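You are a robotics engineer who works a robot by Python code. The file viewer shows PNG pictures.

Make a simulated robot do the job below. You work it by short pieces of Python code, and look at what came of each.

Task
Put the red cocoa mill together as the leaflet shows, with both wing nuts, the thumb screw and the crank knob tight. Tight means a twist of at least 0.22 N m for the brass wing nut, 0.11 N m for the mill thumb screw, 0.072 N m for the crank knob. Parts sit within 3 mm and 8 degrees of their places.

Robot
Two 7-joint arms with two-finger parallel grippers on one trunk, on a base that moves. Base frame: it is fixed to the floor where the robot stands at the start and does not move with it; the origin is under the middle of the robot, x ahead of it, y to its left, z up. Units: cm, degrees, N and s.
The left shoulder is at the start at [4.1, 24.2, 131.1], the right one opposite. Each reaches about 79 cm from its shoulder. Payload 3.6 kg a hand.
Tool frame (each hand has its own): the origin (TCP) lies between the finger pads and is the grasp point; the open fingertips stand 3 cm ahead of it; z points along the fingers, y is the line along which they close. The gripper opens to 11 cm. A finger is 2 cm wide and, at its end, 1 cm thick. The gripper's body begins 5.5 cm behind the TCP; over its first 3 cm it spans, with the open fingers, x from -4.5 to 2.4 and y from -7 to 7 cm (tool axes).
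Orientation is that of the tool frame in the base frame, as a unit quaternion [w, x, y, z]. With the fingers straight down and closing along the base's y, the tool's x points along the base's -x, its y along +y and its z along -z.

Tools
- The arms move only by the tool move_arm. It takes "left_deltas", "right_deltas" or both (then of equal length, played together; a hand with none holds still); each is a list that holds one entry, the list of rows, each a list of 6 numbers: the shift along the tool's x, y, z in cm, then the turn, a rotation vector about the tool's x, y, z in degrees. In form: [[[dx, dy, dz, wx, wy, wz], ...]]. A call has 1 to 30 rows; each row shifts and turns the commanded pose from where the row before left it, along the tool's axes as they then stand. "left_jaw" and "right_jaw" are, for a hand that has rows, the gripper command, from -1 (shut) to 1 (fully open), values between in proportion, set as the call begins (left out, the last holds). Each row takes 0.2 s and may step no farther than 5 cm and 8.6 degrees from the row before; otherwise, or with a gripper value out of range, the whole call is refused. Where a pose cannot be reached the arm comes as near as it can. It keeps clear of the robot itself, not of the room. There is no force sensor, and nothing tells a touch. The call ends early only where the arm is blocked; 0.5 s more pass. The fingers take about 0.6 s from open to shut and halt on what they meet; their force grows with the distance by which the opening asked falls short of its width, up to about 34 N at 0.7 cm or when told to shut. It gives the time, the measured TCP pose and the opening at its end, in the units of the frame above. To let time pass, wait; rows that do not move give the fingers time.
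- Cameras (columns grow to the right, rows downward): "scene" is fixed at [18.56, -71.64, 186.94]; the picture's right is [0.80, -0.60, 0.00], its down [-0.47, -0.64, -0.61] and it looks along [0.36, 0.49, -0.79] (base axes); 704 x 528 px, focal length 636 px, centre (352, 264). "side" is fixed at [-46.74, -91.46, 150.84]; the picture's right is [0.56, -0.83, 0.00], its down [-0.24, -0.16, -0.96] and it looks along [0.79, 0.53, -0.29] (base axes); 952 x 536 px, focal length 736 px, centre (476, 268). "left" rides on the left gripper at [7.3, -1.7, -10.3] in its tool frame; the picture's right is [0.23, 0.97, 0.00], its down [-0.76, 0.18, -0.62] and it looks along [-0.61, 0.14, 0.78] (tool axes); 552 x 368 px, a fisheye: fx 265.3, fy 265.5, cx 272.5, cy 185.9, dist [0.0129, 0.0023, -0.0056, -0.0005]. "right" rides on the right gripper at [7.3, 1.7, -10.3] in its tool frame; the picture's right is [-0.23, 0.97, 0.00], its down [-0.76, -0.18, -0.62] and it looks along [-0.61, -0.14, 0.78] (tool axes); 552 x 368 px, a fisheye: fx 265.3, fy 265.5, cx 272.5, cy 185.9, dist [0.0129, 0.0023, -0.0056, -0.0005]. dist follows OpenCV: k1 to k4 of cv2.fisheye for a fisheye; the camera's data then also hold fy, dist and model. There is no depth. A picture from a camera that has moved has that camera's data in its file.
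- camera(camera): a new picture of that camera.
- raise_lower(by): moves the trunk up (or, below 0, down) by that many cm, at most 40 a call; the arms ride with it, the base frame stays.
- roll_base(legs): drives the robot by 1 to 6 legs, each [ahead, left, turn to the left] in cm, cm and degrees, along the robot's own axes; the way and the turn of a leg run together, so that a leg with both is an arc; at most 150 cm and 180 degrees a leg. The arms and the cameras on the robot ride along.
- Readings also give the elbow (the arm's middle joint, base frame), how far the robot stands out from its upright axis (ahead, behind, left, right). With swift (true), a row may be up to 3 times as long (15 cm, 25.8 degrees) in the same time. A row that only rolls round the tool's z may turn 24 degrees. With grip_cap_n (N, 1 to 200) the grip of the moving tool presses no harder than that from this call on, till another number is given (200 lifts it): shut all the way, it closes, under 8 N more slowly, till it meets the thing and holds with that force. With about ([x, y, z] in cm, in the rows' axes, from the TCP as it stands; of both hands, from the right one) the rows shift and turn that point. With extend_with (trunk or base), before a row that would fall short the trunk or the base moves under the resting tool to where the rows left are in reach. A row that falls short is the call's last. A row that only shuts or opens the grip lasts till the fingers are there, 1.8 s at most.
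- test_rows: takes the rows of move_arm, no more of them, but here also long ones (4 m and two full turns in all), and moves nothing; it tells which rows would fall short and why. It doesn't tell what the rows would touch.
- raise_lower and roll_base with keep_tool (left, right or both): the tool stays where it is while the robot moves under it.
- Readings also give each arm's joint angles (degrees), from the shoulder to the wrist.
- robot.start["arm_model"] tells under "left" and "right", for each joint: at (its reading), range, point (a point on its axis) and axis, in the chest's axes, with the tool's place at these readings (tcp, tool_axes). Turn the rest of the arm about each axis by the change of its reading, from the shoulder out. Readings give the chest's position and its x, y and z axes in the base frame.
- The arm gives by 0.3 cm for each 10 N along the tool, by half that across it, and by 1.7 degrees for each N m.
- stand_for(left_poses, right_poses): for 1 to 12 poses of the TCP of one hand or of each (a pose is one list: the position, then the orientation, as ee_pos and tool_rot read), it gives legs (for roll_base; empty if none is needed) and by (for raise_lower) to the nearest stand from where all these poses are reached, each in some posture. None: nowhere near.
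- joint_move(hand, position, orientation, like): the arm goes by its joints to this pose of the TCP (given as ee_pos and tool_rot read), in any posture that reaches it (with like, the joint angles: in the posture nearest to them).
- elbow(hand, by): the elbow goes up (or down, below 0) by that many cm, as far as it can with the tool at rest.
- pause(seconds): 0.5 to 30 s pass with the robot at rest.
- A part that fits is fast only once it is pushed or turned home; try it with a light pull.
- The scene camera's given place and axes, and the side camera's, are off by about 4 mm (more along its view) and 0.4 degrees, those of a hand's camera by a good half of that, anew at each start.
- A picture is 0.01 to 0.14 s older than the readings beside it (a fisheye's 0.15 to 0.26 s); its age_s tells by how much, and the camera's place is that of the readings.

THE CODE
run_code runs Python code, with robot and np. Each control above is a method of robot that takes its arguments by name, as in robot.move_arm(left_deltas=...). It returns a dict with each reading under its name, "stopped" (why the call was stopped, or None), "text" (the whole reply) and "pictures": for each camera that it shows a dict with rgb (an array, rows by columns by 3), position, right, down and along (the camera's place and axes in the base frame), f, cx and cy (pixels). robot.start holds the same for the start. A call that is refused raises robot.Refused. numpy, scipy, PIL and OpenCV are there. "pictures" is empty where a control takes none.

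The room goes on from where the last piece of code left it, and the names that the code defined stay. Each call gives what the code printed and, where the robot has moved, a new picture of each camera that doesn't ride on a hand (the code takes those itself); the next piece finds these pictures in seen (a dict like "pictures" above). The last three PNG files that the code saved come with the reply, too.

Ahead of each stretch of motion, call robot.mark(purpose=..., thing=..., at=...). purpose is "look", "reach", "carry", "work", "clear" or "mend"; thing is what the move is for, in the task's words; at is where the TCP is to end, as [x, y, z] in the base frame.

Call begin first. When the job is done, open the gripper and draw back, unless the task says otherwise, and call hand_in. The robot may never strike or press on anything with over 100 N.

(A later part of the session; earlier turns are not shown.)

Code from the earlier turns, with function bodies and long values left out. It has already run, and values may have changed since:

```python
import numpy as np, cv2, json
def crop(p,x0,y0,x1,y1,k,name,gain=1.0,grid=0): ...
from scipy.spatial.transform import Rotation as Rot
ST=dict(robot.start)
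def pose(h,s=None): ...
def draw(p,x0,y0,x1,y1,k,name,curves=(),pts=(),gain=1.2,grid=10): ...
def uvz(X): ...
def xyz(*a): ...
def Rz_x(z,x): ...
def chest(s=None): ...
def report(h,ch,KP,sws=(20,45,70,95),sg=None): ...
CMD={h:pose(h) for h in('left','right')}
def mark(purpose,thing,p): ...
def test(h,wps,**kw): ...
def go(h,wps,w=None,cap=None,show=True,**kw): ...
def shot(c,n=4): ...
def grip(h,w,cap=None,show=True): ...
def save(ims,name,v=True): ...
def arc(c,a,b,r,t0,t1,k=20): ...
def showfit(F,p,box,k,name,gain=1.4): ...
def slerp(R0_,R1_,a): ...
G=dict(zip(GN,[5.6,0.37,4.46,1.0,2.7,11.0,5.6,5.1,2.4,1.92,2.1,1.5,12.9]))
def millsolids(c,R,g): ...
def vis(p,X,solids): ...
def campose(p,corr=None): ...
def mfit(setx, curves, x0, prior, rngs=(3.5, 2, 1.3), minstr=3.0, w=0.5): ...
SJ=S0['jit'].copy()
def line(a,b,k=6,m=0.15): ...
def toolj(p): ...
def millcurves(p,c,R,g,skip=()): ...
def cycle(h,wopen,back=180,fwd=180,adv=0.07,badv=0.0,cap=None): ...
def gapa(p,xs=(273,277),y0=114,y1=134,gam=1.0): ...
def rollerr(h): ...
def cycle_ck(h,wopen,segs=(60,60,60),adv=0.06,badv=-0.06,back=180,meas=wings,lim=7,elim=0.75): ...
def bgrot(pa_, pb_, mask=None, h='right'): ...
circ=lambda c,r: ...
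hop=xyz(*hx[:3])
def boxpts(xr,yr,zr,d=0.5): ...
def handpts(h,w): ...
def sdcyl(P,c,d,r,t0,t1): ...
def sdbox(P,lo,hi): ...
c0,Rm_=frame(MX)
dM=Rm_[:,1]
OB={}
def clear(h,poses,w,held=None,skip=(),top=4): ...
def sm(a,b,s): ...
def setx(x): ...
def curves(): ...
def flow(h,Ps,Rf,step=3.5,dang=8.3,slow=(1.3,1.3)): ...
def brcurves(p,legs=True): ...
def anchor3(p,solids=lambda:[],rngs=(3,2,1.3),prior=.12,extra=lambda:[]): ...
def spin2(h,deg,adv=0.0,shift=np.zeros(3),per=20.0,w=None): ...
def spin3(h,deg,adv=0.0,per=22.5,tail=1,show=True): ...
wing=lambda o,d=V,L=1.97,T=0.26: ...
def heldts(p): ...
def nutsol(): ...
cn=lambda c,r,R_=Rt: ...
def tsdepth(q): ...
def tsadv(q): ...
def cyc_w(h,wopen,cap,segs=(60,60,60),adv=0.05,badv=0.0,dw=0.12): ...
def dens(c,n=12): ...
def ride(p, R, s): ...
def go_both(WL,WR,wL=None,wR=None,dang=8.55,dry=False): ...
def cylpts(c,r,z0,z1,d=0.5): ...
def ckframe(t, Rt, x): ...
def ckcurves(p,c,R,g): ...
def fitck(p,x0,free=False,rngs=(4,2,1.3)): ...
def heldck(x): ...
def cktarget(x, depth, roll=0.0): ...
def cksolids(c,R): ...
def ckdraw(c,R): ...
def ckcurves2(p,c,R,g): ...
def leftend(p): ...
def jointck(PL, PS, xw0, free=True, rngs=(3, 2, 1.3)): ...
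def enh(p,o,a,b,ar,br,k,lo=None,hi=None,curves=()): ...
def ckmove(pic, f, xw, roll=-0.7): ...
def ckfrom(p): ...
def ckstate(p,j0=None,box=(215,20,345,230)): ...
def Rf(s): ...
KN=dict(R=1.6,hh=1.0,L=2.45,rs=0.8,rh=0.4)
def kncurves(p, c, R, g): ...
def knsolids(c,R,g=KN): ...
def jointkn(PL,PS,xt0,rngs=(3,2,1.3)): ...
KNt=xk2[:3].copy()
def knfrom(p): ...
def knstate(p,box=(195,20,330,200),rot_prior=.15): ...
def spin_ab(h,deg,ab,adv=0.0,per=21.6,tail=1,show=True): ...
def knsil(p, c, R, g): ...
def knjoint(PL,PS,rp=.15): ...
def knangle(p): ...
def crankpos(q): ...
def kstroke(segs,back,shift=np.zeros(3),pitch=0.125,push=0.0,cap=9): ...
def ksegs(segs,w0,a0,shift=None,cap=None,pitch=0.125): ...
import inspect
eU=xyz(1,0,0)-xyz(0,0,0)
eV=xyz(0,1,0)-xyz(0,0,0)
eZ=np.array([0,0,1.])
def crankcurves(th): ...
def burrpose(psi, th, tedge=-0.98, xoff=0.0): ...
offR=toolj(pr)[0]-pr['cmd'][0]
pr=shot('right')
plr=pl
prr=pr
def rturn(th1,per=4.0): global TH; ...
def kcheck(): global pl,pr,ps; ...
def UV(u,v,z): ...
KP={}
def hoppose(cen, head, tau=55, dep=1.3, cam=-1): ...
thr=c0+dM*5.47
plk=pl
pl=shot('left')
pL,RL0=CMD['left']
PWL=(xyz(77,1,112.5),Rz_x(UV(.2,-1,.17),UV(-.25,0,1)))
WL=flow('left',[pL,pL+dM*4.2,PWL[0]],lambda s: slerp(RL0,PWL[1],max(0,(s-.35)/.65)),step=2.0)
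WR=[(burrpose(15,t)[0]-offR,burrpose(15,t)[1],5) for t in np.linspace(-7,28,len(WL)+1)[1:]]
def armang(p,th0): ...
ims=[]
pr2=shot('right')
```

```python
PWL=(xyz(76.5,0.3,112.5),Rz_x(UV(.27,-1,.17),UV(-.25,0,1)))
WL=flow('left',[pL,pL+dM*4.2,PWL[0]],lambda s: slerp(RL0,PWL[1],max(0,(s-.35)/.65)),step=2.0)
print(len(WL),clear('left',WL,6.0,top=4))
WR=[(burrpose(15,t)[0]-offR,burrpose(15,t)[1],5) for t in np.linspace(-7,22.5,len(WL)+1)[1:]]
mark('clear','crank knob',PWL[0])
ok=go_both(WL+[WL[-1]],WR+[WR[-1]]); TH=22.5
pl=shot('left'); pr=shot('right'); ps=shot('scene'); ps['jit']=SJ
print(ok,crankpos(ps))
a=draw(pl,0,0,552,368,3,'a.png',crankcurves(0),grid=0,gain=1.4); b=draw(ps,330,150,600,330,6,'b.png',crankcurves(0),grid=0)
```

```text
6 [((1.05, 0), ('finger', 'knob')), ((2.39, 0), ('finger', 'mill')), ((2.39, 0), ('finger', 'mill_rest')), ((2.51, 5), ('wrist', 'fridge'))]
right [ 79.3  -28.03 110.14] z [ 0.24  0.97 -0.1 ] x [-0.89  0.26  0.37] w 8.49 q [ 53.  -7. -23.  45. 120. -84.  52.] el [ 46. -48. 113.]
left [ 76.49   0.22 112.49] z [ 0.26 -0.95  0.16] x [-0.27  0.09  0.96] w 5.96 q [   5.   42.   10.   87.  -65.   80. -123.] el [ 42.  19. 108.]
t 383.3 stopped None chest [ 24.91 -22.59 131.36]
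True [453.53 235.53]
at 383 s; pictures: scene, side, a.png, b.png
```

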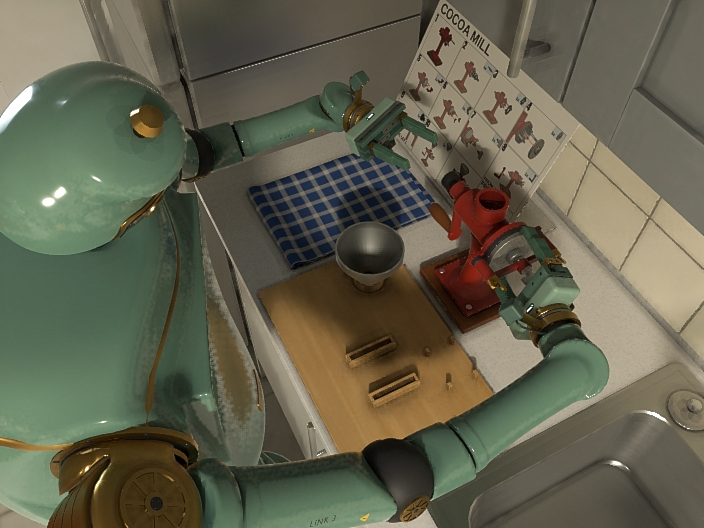

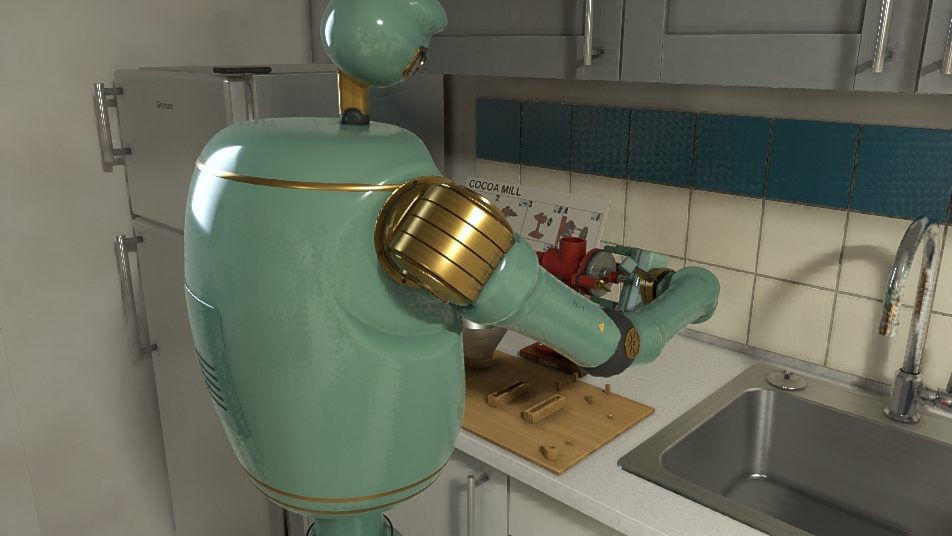

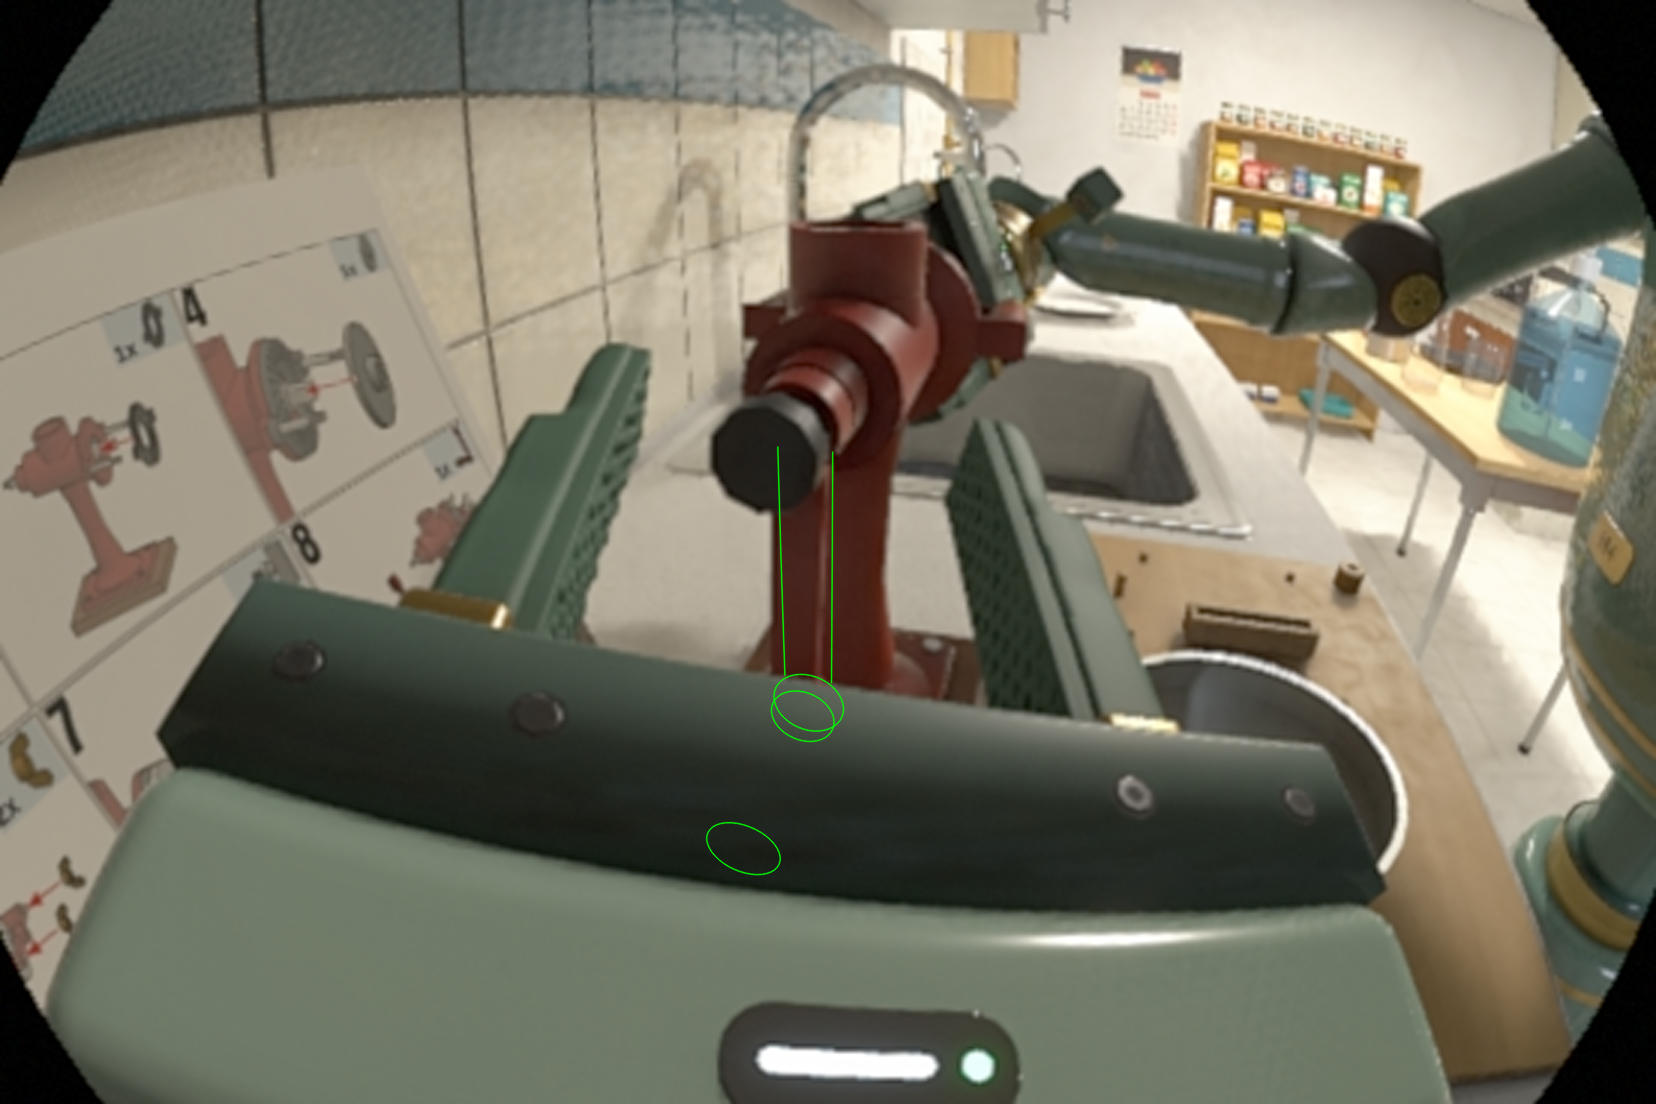

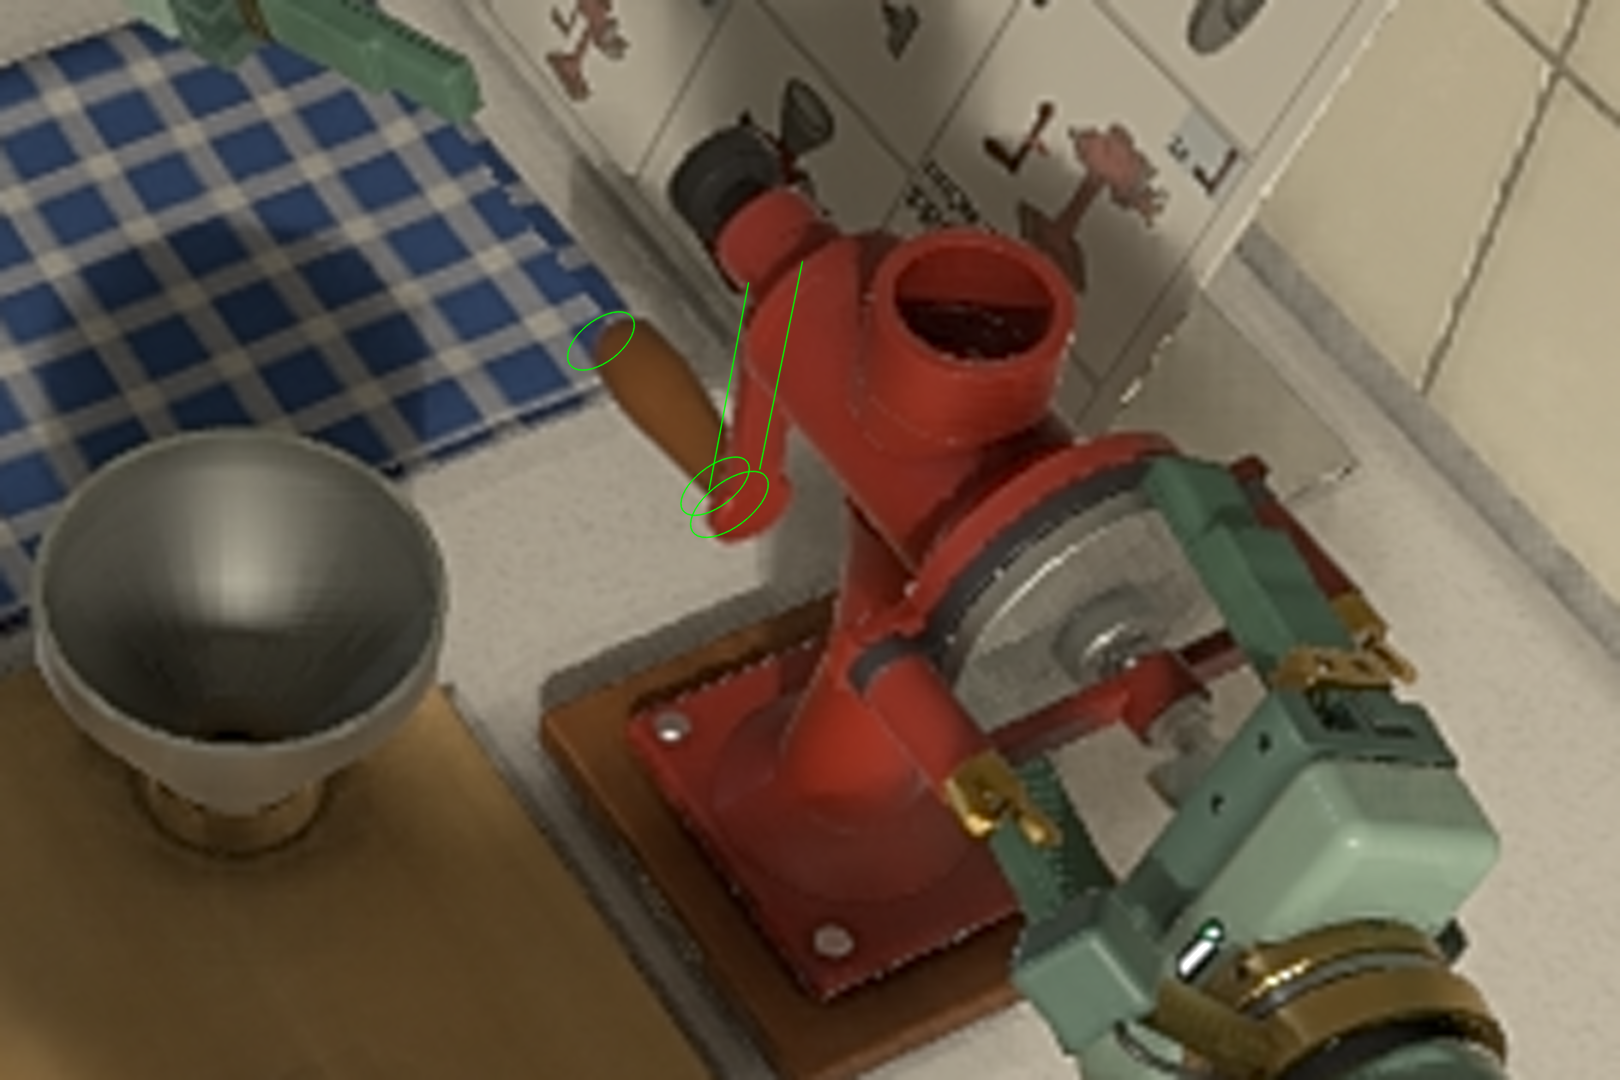

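```python
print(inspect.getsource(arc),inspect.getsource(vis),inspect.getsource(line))
def anchL(p):
    so=millsolids(c0,Rm_,G)+[(c0,dM,1.65,12,16.7)]
    def setx(x): p['jit']=x.copy()
    def curves(): return [(p,X,T,so) for X,T in millcurves(p,c0,Rm_,G,('bore','sN','sF','x')).values()]
    x,sd,F=mfit(setx,curves,[0]*6,[.2]*3+[.15]*3,(5,2.5,1.3)); return x,F
print(anchL(plr)[0])
def hring(c,r,dz,R=None):
    a=np.linspace(0,2*np.pi,73); ex,ey,ez=(eU,eV,eZ) if R is None else R.T
    return c+dz*ez+r*(np.outer(np.cos(a),ex)+np.outer(np.sin(a),ey))
HC=[hring(hop,5.95,0),hring(hop,5.62,0),hring(hop,5.95,-1.5),hring(hop,1.95,-7.4)]
a=draw(plr,400,145,552,300,6,'t.png',HC,gain=1.4,grid=0); a2=crop(plr,400,145,552,300,6,'t.png',1.4)
b=draw(ps,325,210,415,300,10,'t.png',HC,gain=1.3,grid=0); b2=crop(ps,325,210,415,300,10,'t.png',1.3)
save([a,a2],'a.png',False); save([b,b2],'b.png',False)
```

```text
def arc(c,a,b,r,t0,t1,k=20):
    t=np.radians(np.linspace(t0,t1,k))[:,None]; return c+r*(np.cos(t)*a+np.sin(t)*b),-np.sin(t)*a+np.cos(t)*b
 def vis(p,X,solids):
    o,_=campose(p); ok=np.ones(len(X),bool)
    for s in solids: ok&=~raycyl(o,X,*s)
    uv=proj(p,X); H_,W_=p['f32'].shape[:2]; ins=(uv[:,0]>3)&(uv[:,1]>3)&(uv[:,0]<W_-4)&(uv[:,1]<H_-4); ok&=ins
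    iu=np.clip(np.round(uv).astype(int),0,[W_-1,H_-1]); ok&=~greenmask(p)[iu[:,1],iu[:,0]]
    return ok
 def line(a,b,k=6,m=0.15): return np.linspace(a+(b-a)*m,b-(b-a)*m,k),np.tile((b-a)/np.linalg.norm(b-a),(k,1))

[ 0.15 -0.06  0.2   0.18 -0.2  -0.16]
at 383 s; pictures: t.png, a.png, b.png
```

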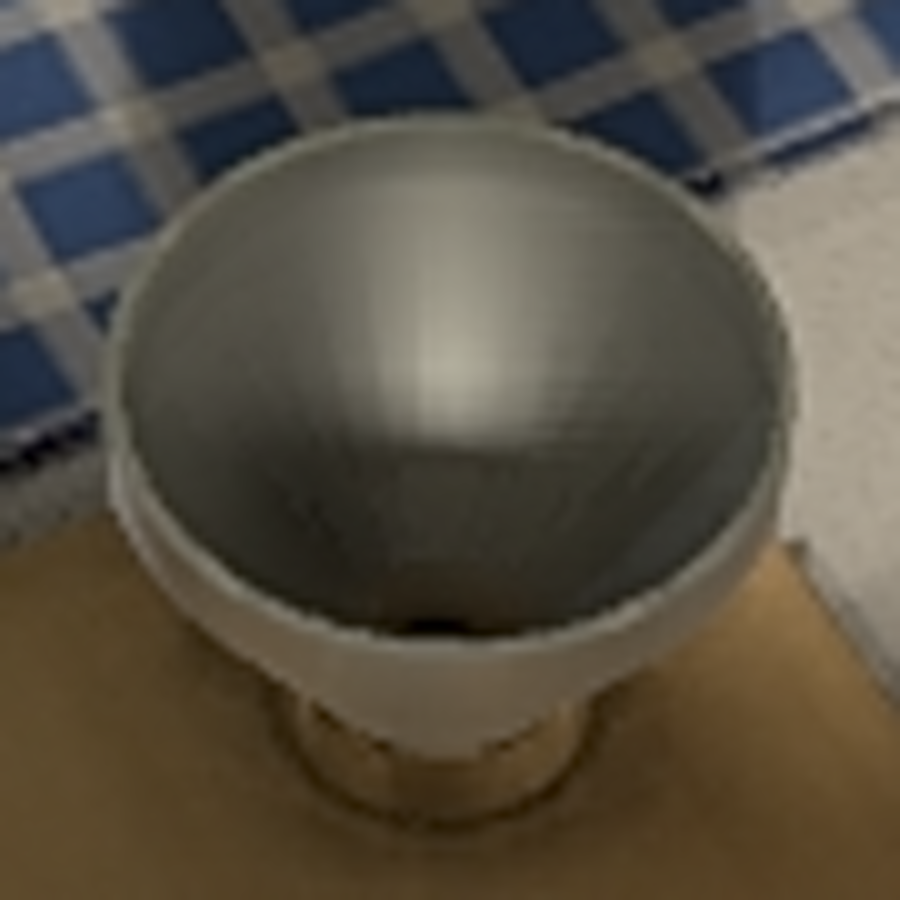

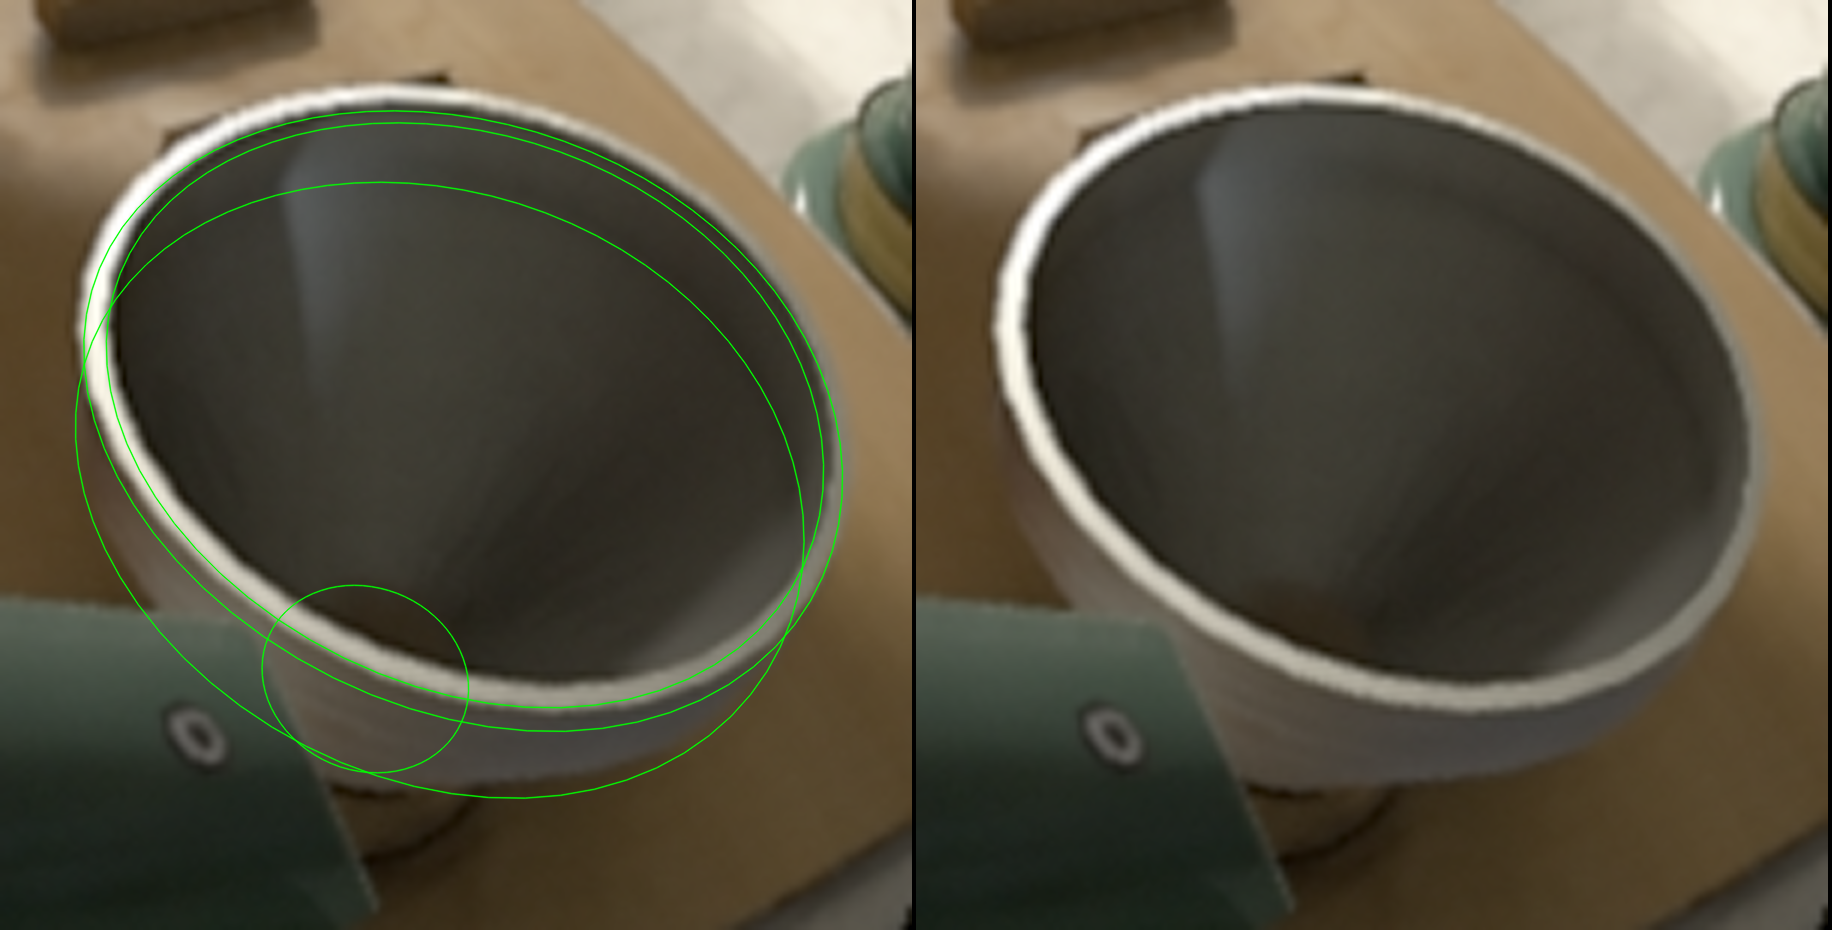

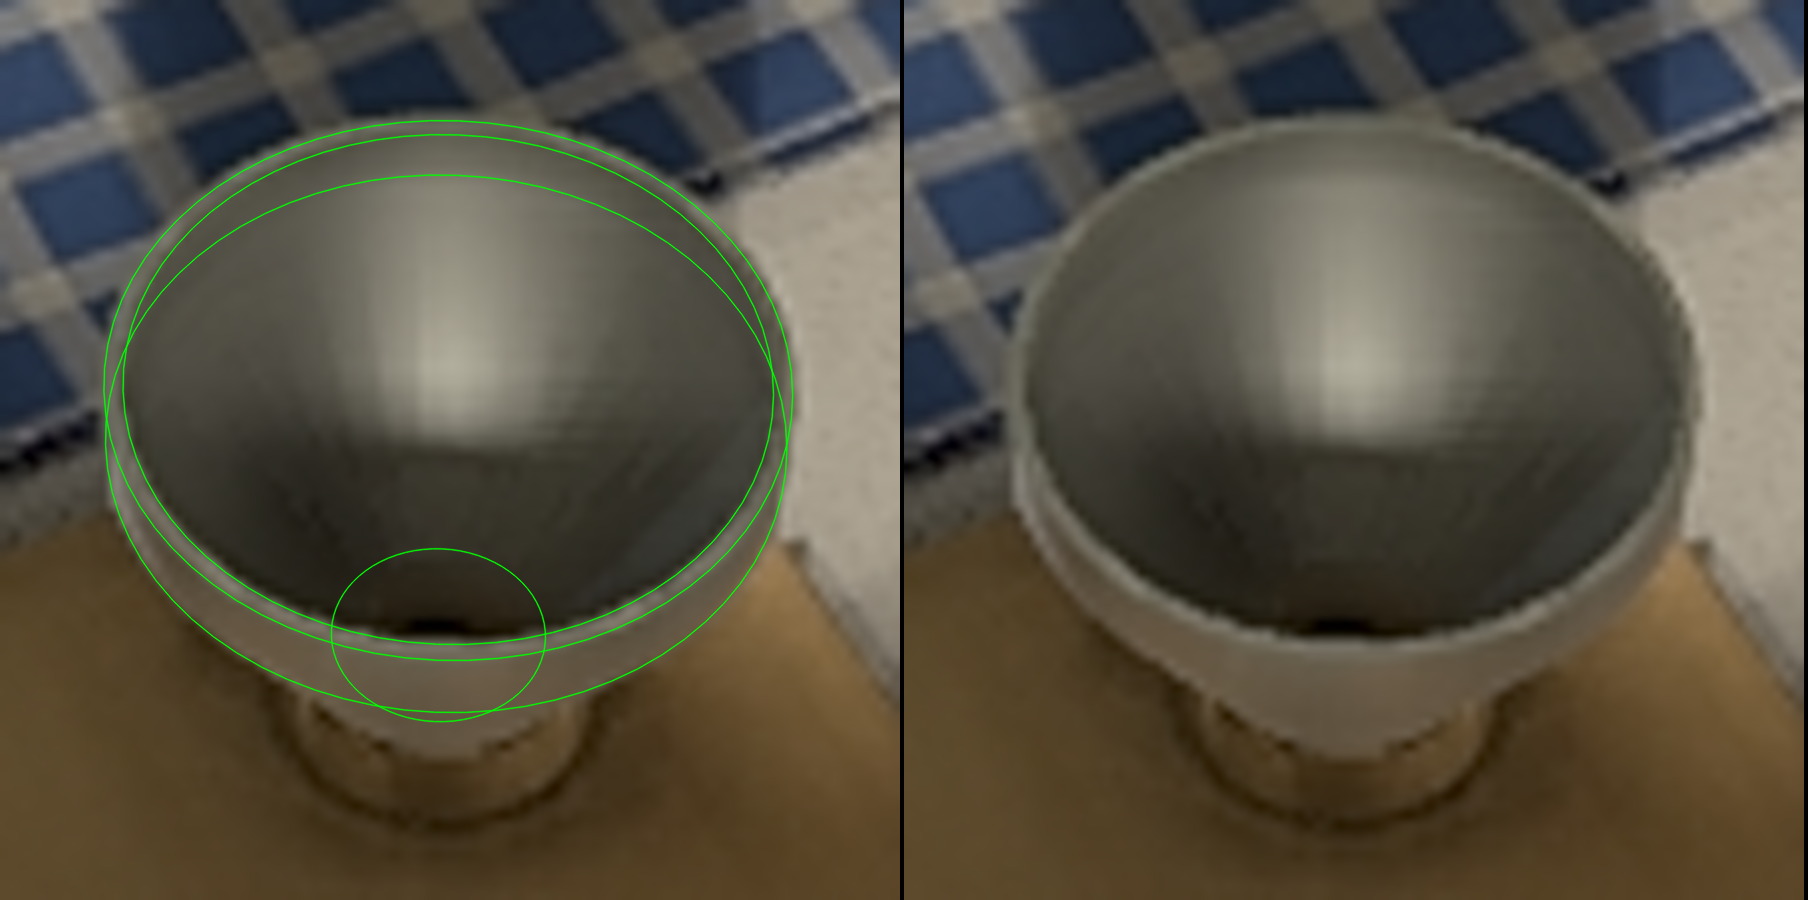

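```python
HP=dict(ro=5.95,ri=5.62,hc=1.5,h2=7.4,rs=1.95,H=9.2)
def ringv(p,c,R,r,dz,a0,a1,k):
    # arc about the hopper's axis; angle 0 faces the camera
    t,_=campose(p); ez=R[:,2]; w=t-c; e1=w-ez*(w@ez); e1/=np.linalg.norm(e1); return arc(c+dz*ez,e1,np.cross(ez,e1),r,a0,a1,k)
def conesil(p,c,R,r0,z0,r1,z1,side,k=10,m=(.1,.9)):
    t,_=campose(p); ez=R[:,2]; w=t-c; hz=w@ez; e1=w-ez*hz; D=np.linalg.norm(e1); e1/=D; e2=np.cross(ez,e1)
    sl=(r0-r1)/(z0-z1); cc=(r0+sl*(hz-z0))/D
    if abs(cc)>.98: cc=np.sign(cc)*.98
    e=cc*e1+side*np.sqrt(1-cc*cc)*e2; A=c+z0*ez+r0*e; B=c+z1*ez+r1*e
    return A+np.linspace(m[0],m[1],k)[:,None]*(B-A),np.tile((B-A)/np.linalg.norm(B-A),(k,1))
R_UV=np.array([eU,eV,eZ]).T
S_={}
def setx(x):
    S_['c']=hop+R_UV@x[:3]; S_['R']=R_UV@Rot.from_rotvec(np.radians([x[3],x[4],0])).as_matrix(); HP.update(ro=x[5],ri=x[6],hc=x[7])
def curves():
    c,R=S_['c'],S_['R']; C=[]
    for p in(plr,ps):
        C+=[(p,*ringv(p,c,R,HP['ro'],0,95,265,30),[]),(p,*ringv(p,c,R,HP['ri'],0,-100,100,30),[])]
        C+=[(p,*ringv(p,c,R,HP['ro'],-HP['hc'],a,b,10),[]) for a,b in((45,80),(-80,-45))]
    C+=[(plr,*ringv(plr,c,R,HP['ri'],0,110,250,20),[]),(plr,*ringv(plr,c,R,HP['ro'],0,-80,80,20),[])]
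    return C
x,sd,F=mfit(setx,curves,[0,-.1,.33,0,0,5.97,5.64,1.5],[.3,.3,.3,.5,.5,.1,.1,.3],(1.5,1.0,0.8)); print(x,sd,uvz(S_['c']))
hop2=S_['c'].copy()
save([showfit(F,plr,(400,145,552,300),6,'t.png'),showfit(F,ps,(325,210,415,300),10,'t.png')],'a.png',False)
```

```text
[-0.07 -0.13  0.32 -0.2  -0.03  6.    5.66  1.49] [0.01 0.01 0.01 0.12 0.13 0.01 0.01 0.05] [ 64.4   -8.71 101.25]
at 383 s; pictures: t.png, a.png
```

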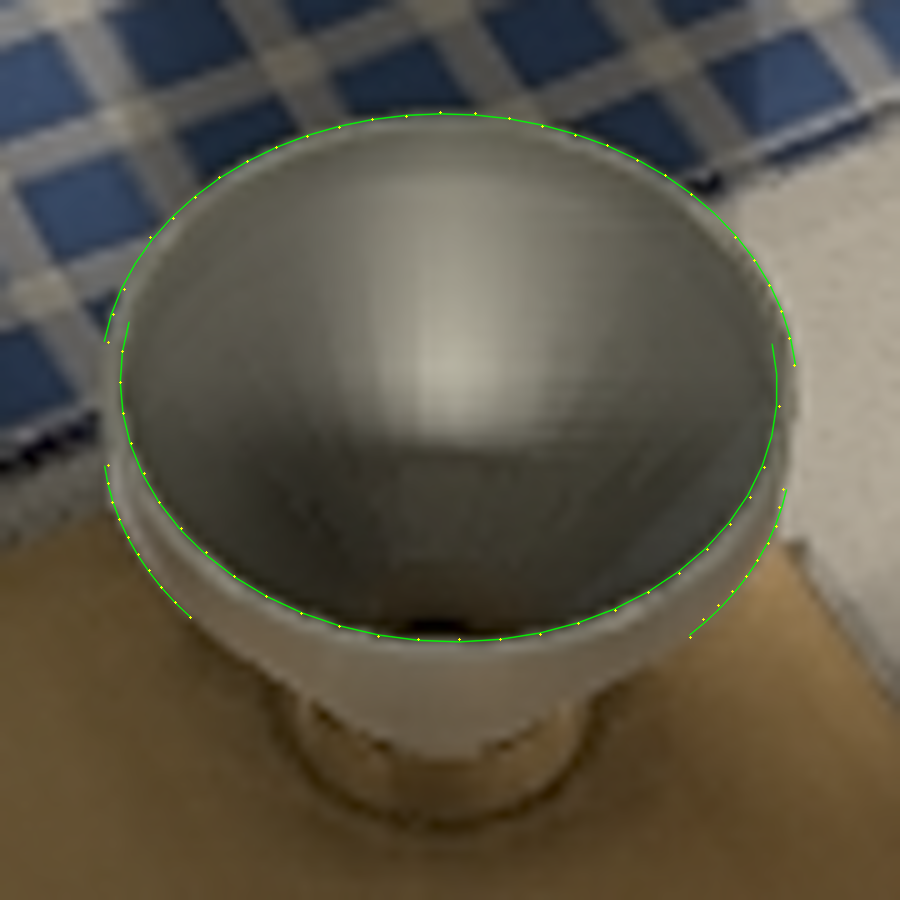

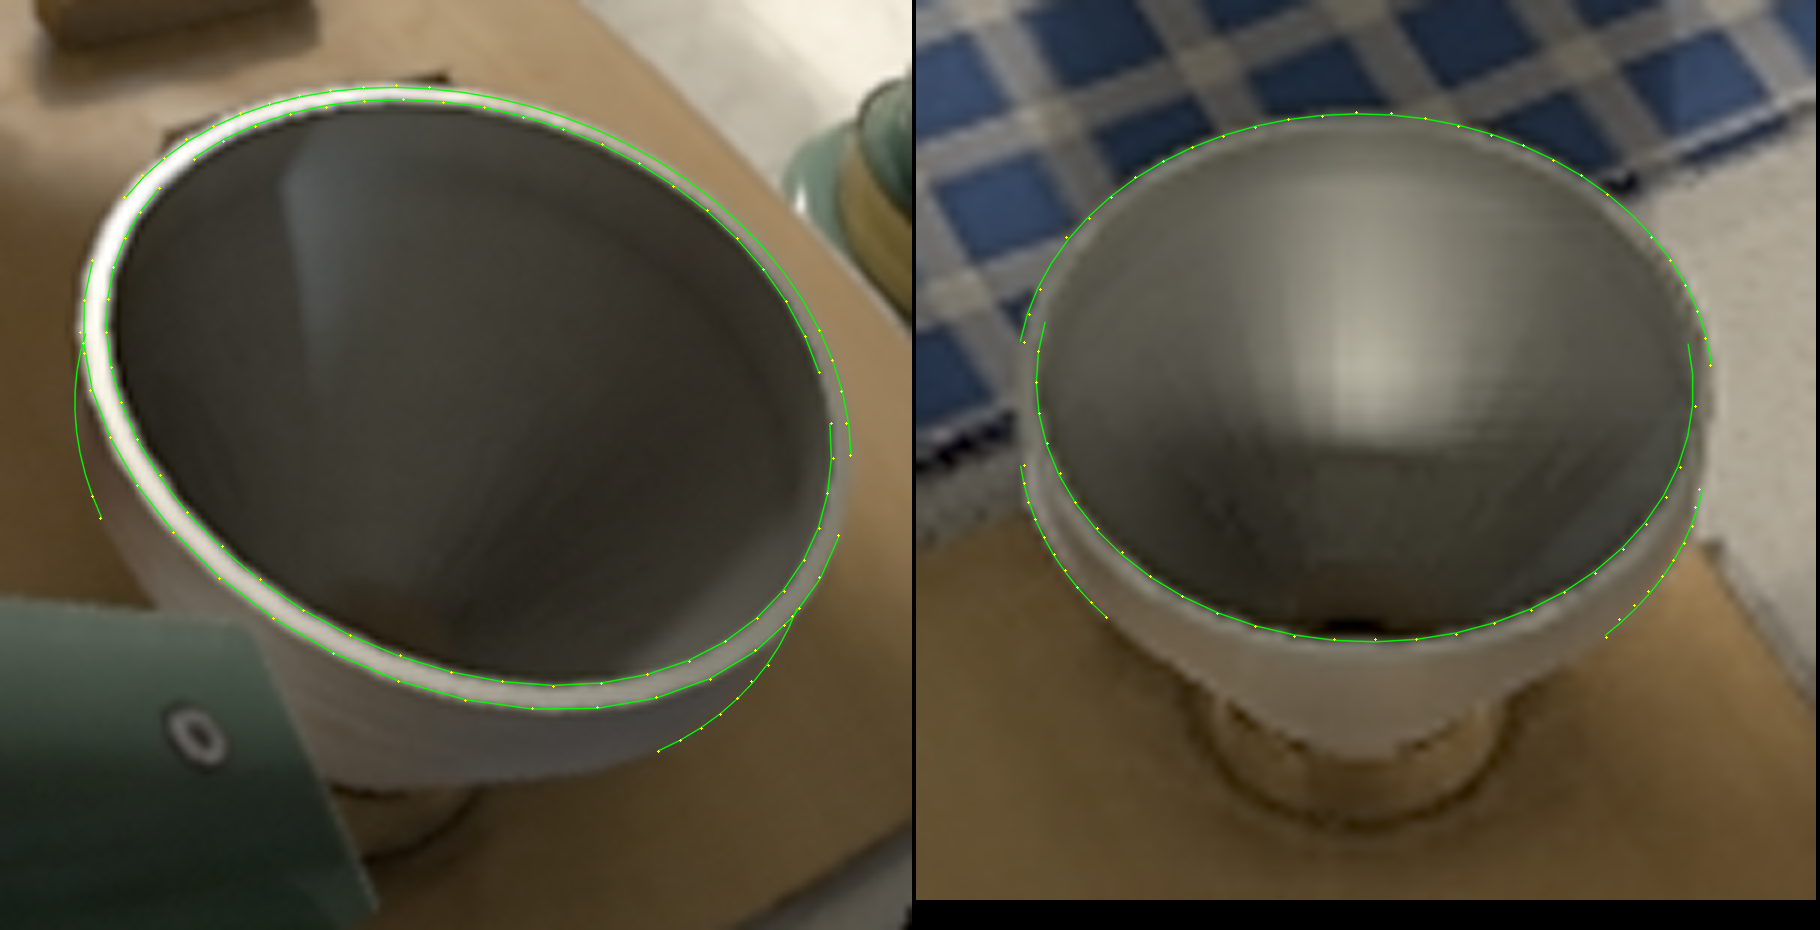

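```python
def hoppose(cen,head,tau=55,dep=1.25):
    t=np.cos(np.radians(head))*eU+np.sin(np.radians(head))*eV; n=np.cross(eZ,t); s,c=np.sin(np.radians(tau)),np.cos(np.radians(tau))
    z=s*t-c*eZ; xd=-c*t-s*eZ; tip=cen-5.76*n-dep*eZ+0.45*t
    return tip-2.87*z-1.0*xd,Rz_x(z,xd)
OB['hopper']=[(hop2,eZ,6.0,-1.5,0)]+[(hop2,eZ,6-4.05*k/12,-1.5-(k+1)*.5,-1.5-k*.5) for k in range(12)]+[(hop2,eZ,2.9,-10,-6.5)]
OB['crank']=[OB['crank'][0],(c0+dM*13,-eZ,.95,0,11),(c0-11.15*eZ,dM,1.4,12.3,20.7)]
PH=hoppose(hop2,20); print(uvz(PH[0]))
p0,R0_=CMD['right']; z0=R0_[:,2]
PPRE=PH[0]+3.0*eZ
Ps=[p0,p0-4.0*z0,xyz(73.5,-35.0,111),xyz(65,-29,110.5),xyz(63,-19.5,108),PPRE]
W=flow('right',Ps,lambda s: slerp(R0_,PH[1],float(np.clip((s-.2)/.74,0,1))))
print(len(W)); print(clear('right',W,10.3,top=8))
print(test('right',W+[(PH[0],PH[1],1.5)],dang=8.55))
for w in W[::2]: print(uvz(w[0]).round(1),uvz(w[1][:,2]),clear('right',[w],10.3,skip=('mill_rest',),top=1))
```

```text
[ 65.12 -14.58 102.47]
17
[((1.25, 0), ('finger', 'mill')), ((1.73, 16), ('finger', 'hopper')), ((1.96, 1), ('finger', 'nut2')), ((2.57, 0), ('finger', 'mill_rest')), ((2.83, 1), ('finger', 'ts')), ((3.21, 0), ('block', 'ts')), ((3.39, 0), ('finger', 'nut1')), ((3.9, 0), ('block', 'nut2'))]
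every row is in reach
[ 78.9 -29.8 110.3] [ 0.24  0.97 -0.1 ] [((1.25, 0), ('finger', 'mill'))]
[ 75.8 -34.  110.9] [ 0.25  0.96 -0.15] [((2.1, 0), ('finger', 'nut2'))]
[ 72.2 -34.9 111. ] [ 0.28  0.91 -0.3 ] [((2.71, 0), ('finger', 'nut2'))]
[ 67.9 -32.6 110.8] [ 0.35  0.83 -0.44] [((3.88, 0), ('finger', 'nut2'))]
[ 65.  -29.1 110.5] [ 0.43  0.72 -0.54] [((5.9, 0), ('finger', 'nut2'))]
[ 64.1 -25.  109.7] [ 0.53  0.6  -0.61] [((6.11, 0), ('finger', 'nut2'))]
[ 63.2 -20.7 108.4] [ 0.63  0.46 -0.62] [((6.48, 0), ('finger', 'hopper'))]
[ 63.3 -17.3 107. ] [ 0.73  0.33 -0.6 ] [((3.74, 0), ('finger', 'hopper'))]
[ 65.1 -14.6 105.5] [ 0.77  0.28 -0.57] [((1.73, 0), ('finger', 'hopper'))]
at 383 s; pictures: scene, side
```

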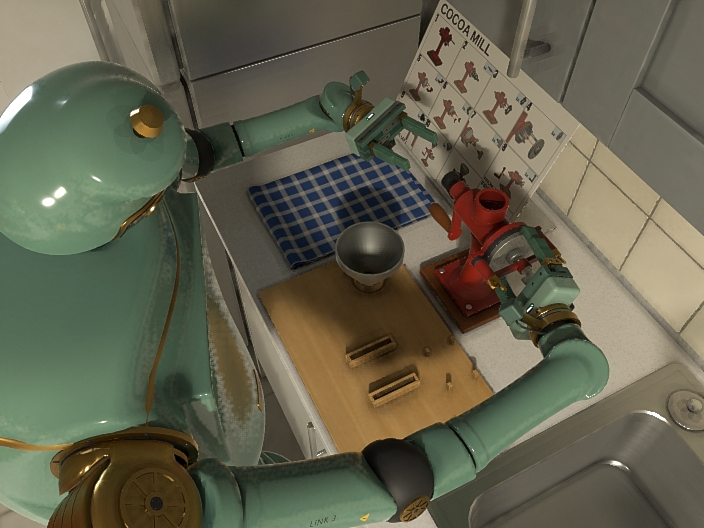

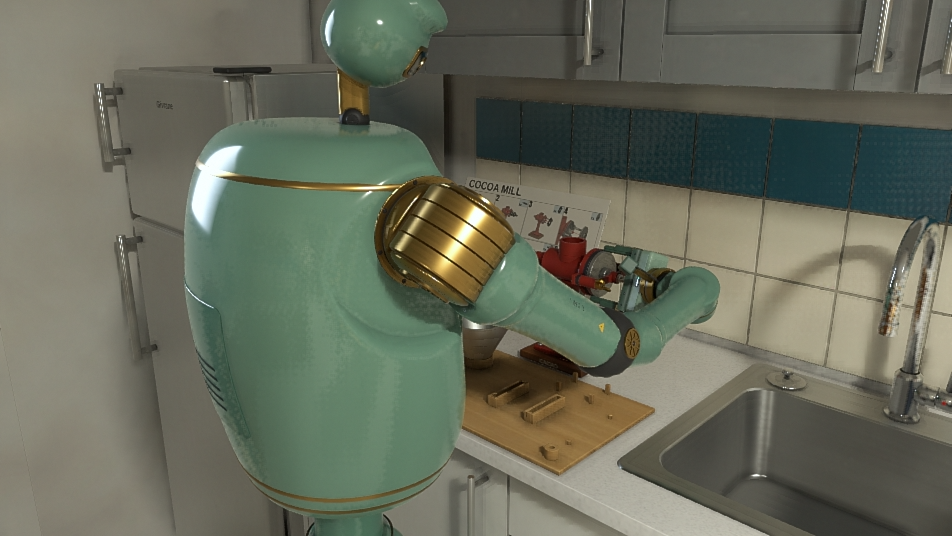

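```python
ps_b=ps; pl_b=pl
mark('clear','turning burr',Ps[1])
grip('right',10.3,cap=200)
mark('reach','hopper',PH[0])
go('right',W+[W[-1]],dang=8.55)
pr=shot('right'); pl=shot('left'); ps=shot('scene'); ps['jit']=SJ
HC=[hring(hop2,6.0,0),hring(hop2,5.66,0),hring(hop2,6.0,-1.5),hring(hop2,1.95,-7.6)]
a=draw(pr,0,0,552,368,3,'a.png',HC,grid=0,gain=1.4); b=crop(ps,300,150,600,380,5,'b.png',1.2); print(crankpos(ps))
```

```text
grip 10.36 [ 79.3  -28.09 110.15] None t 384.6
right t 388.6 [ 65.36 -14.44 105.38] err [ 0.24  0.14 -0.09] [-0.05 -0.05 -0.18] w 10.36 q [ 37.  -8. -72. 100.  20. -90.  72.] el [ 39. -44. 106.]
[454.03 235.4 ]
at 389 s; pictures: scene, side, a.png, b.png
```

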